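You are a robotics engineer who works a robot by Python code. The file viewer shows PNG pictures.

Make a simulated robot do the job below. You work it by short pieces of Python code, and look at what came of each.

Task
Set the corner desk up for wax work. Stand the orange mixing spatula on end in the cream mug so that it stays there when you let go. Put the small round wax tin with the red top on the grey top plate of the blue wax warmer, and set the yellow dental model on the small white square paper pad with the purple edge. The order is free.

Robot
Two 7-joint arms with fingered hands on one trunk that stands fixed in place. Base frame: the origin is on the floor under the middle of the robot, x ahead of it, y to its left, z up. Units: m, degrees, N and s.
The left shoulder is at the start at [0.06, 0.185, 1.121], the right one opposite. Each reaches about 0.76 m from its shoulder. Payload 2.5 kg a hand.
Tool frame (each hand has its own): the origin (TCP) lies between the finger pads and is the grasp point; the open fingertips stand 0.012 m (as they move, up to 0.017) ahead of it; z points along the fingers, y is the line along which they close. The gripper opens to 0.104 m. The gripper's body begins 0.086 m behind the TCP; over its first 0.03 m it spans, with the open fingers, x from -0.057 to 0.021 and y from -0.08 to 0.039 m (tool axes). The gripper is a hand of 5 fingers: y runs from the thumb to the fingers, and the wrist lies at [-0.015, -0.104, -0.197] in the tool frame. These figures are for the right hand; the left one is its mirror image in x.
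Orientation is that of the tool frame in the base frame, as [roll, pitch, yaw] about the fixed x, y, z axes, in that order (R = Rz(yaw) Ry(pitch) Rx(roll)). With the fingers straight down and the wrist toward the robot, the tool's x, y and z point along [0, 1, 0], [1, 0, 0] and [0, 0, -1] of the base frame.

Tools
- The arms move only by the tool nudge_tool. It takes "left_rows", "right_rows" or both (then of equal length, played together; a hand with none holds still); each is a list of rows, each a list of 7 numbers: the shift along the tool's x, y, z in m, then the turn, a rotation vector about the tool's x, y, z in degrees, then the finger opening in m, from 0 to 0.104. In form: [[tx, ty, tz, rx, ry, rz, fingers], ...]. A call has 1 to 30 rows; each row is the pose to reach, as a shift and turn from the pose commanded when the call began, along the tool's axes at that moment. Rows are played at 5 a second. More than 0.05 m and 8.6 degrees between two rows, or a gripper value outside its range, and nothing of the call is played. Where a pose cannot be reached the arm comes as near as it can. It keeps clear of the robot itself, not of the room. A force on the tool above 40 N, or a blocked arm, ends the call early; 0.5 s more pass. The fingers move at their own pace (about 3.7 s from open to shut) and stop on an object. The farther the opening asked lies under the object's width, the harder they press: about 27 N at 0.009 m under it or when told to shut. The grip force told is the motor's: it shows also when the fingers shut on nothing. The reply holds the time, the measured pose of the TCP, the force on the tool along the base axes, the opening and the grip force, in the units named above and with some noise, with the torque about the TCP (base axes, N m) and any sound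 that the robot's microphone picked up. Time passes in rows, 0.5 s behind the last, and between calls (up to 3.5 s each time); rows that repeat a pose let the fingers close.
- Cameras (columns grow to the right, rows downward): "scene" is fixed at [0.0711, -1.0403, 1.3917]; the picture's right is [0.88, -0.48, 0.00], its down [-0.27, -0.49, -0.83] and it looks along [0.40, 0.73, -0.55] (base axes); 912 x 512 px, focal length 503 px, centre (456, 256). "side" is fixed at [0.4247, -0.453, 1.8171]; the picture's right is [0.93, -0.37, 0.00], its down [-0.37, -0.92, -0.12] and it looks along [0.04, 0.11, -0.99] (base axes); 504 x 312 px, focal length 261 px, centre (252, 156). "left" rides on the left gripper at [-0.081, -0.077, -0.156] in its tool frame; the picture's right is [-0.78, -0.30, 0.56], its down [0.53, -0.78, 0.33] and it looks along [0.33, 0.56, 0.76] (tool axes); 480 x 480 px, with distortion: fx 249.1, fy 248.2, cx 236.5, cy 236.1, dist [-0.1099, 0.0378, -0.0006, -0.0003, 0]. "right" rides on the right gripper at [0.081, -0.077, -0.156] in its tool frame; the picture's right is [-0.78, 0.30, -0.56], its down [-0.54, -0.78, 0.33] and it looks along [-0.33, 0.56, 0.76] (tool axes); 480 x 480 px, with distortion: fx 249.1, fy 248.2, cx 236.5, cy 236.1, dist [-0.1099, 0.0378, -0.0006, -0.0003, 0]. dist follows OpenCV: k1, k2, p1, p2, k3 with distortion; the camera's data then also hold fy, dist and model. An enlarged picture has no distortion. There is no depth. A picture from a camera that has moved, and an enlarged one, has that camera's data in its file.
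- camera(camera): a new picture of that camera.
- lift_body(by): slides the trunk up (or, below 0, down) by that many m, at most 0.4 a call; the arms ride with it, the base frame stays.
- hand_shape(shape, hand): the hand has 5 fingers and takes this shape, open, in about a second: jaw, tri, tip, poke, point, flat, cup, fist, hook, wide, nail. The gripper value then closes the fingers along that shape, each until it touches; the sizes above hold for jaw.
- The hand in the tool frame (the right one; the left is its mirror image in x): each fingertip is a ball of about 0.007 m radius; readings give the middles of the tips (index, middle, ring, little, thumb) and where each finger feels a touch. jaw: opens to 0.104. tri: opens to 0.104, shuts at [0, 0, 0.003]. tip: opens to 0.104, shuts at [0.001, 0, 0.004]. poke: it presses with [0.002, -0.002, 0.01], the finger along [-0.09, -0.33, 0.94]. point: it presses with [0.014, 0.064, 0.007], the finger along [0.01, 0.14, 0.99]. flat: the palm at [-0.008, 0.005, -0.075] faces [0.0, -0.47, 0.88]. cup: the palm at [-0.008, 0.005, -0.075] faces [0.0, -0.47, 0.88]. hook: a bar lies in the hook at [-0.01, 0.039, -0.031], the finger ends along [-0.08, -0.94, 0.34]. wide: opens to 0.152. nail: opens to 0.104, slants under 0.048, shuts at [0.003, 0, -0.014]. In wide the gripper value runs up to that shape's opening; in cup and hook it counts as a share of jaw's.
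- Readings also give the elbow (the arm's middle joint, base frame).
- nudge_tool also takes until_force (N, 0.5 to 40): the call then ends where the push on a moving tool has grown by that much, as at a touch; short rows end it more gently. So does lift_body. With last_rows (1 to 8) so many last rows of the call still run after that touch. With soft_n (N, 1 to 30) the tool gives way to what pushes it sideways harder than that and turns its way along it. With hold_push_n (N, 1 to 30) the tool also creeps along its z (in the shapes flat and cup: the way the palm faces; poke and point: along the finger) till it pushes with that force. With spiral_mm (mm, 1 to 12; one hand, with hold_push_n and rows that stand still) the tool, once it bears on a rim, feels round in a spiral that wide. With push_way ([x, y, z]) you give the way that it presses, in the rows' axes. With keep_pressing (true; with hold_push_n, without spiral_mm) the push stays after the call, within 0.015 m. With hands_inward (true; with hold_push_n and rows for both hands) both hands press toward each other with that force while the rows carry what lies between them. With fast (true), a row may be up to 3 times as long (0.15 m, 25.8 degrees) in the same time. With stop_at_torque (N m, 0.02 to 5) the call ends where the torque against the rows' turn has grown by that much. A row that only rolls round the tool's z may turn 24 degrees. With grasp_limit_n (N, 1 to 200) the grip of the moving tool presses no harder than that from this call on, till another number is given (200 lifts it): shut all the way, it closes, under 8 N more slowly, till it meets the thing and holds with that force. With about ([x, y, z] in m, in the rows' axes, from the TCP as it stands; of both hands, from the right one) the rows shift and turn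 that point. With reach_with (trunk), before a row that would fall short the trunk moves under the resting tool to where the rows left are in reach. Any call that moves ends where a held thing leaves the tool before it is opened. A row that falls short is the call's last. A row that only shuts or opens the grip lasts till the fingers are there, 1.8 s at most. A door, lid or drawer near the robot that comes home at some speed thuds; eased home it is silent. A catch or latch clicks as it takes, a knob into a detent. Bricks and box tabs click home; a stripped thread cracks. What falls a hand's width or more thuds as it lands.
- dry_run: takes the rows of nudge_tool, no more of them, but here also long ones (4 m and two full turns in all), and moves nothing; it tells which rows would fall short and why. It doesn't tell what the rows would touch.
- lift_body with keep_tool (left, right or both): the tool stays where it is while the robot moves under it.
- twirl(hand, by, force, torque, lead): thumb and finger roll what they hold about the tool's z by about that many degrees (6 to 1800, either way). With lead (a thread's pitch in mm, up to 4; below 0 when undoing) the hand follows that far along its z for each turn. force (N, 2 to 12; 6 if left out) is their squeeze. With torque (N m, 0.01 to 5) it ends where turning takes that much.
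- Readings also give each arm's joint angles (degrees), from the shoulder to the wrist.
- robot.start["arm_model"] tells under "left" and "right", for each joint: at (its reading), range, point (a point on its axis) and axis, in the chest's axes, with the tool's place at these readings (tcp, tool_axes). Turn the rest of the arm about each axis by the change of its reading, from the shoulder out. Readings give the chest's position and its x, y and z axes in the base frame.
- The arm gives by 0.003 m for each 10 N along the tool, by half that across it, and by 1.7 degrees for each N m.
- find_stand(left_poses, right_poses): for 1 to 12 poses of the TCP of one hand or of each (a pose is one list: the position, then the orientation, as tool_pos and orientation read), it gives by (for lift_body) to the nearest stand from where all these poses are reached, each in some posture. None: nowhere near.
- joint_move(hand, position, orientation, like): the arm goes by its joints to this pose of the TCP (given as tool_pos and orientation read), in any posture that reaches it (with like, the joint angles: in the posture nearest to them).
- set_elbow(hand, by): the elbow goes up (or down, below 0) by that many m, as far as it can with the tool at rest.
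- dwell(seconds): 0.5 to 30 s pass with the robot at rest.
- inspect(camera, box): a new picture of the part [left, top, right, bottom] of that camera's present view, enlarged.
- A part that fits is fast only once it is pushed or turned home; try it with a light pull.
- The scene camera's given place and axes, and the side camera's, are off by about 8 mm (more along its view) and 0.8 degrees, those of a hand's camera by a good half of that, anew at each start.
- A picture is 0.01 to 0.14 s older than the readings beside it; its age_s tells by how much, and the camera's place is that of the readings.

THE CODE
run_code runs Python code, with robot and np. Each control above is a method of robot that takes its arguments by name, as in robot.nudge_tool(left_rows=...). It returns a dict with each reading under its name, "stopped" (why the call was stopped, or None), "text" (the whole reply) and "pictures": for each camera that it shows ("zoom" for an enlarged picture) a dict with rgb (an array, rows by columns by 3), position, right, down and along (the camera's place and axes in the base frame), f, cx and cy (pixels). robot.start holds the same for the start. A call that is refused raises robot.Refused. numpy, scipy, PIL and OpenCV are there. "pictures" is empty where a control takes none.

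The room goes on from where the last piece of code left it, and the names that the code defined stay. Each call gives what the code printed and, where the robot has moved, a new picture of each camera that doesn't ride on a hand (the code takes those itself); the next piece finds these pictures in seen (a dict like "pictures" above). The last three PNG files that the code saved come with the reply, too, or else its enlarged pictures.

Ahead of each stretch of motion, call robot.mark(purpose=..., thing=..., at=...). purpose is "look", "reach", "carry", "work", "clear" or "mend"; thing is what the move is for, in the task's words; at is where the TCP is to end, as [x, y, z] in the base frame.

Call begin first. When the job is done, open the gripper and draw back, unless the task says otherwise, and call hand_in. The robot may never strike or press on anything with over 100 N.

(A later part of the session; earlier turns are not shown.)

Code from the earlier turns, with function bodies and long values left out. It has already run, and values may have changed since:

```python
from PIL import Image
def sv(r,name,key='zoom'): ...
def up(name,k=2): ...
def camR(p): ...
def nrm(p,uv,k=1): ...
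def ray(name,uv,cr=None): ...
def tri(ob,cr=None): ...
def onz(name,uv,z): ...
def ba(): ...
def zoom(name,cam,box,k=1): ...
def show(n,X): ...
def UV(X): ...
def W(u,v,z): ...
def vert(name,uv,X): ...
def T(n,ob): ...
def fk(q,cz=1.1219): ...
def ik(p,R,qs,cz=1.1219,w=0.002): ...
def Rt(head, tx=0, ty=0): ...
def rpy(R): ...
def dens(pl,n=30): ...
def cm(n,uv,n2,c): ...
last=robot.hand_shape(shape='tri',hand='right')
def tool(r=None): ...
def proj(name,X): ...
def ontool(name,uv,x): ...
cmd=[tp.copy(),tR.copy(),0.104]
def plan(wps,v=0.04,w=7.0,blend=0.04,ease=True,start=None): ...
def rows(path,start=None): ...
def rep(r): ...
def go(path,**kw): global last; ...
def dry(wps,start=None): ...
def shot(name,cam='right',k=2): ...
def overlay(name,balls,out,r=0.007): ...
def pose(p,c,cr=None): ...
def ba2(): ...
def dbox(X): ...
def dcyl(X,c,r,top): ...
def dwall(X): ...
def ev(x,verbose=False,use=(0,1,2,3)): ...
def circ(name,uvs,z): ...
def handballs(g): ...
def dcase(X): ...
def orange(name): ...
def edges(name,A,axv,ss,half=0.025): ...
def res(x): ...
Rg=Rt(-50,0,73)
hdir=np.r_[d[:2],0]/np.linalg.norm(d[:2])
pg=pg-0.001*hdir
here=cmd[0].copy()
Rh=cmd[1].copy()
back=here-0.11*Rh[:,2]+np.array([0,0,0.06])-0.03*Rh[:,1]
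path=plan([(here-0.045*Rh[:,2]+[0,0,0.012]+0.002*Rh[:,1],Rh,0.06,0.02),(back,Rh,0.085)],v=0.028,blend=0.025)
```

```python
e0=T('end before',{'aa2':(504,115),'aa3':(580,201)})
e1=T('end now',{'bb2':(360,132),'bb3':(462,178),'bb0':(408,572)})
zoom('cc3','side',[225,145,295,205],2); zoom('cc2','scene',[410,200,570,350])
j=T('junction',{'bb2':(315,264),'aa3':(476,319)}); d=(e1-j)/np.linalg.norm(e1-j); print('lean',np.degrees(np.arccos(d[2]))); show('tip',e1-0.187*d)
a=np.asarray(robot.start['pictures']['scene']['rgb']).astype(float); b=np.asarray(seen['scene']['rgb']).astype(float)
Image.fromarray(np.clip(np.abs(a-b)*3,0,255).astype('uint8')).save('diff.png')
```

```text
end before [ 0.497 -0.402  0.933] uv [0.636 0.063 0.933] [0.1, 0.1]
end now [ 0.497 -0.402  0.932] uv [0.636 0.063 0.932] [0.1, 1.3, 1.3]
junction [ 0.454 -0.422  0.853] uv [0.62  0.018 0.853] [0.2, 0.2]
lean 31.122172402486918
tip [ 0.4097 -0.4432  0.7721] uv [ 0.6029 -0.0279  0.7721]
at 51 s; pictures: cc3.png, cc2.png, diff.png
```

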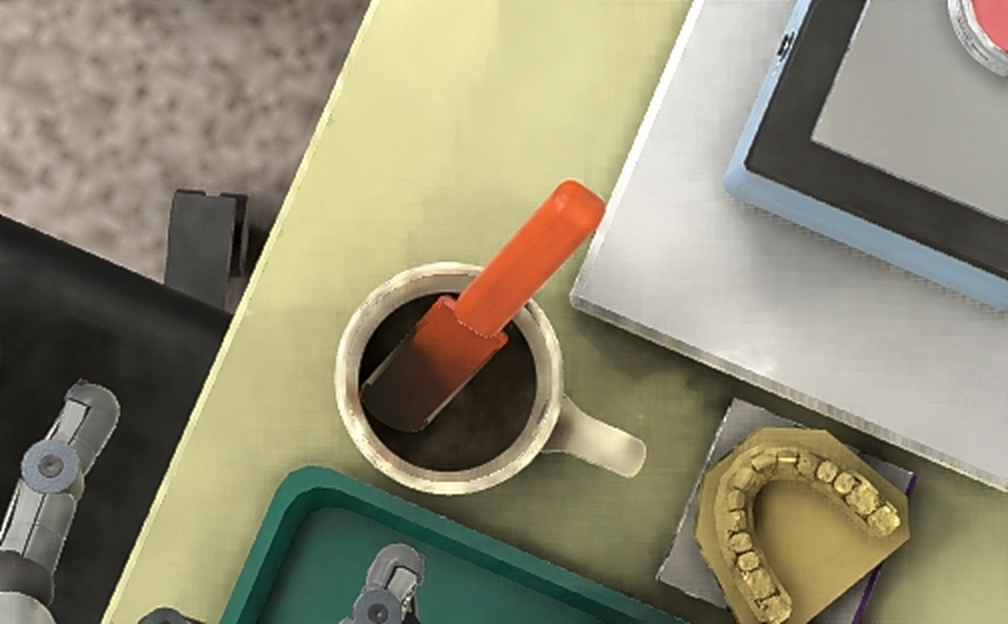

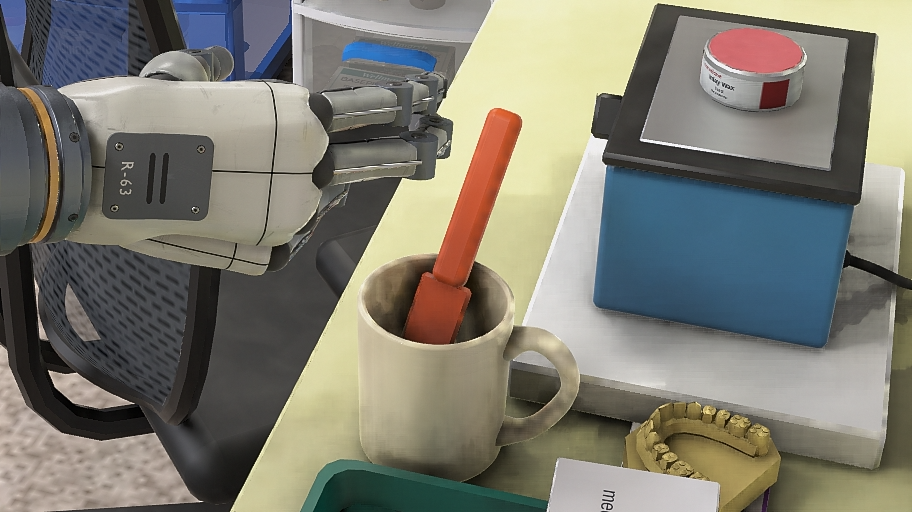

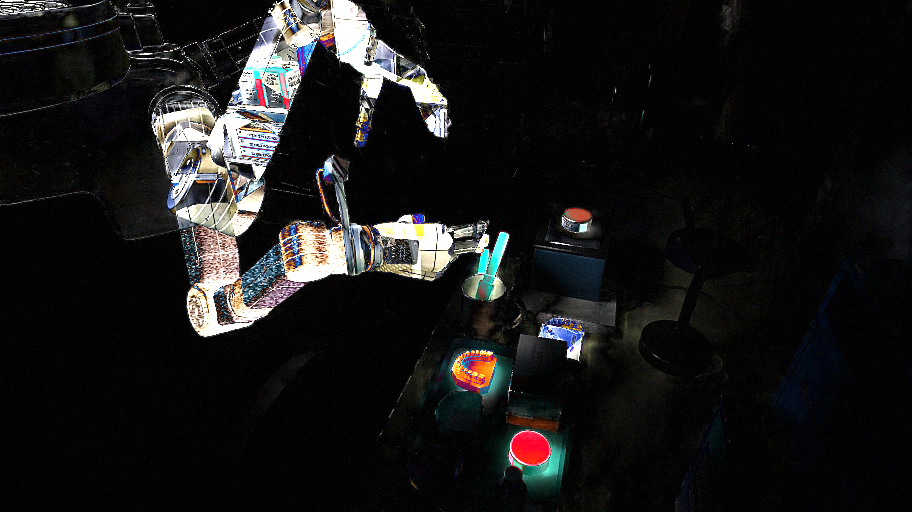

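Request:
hand_in()

```text
Handed in.
```

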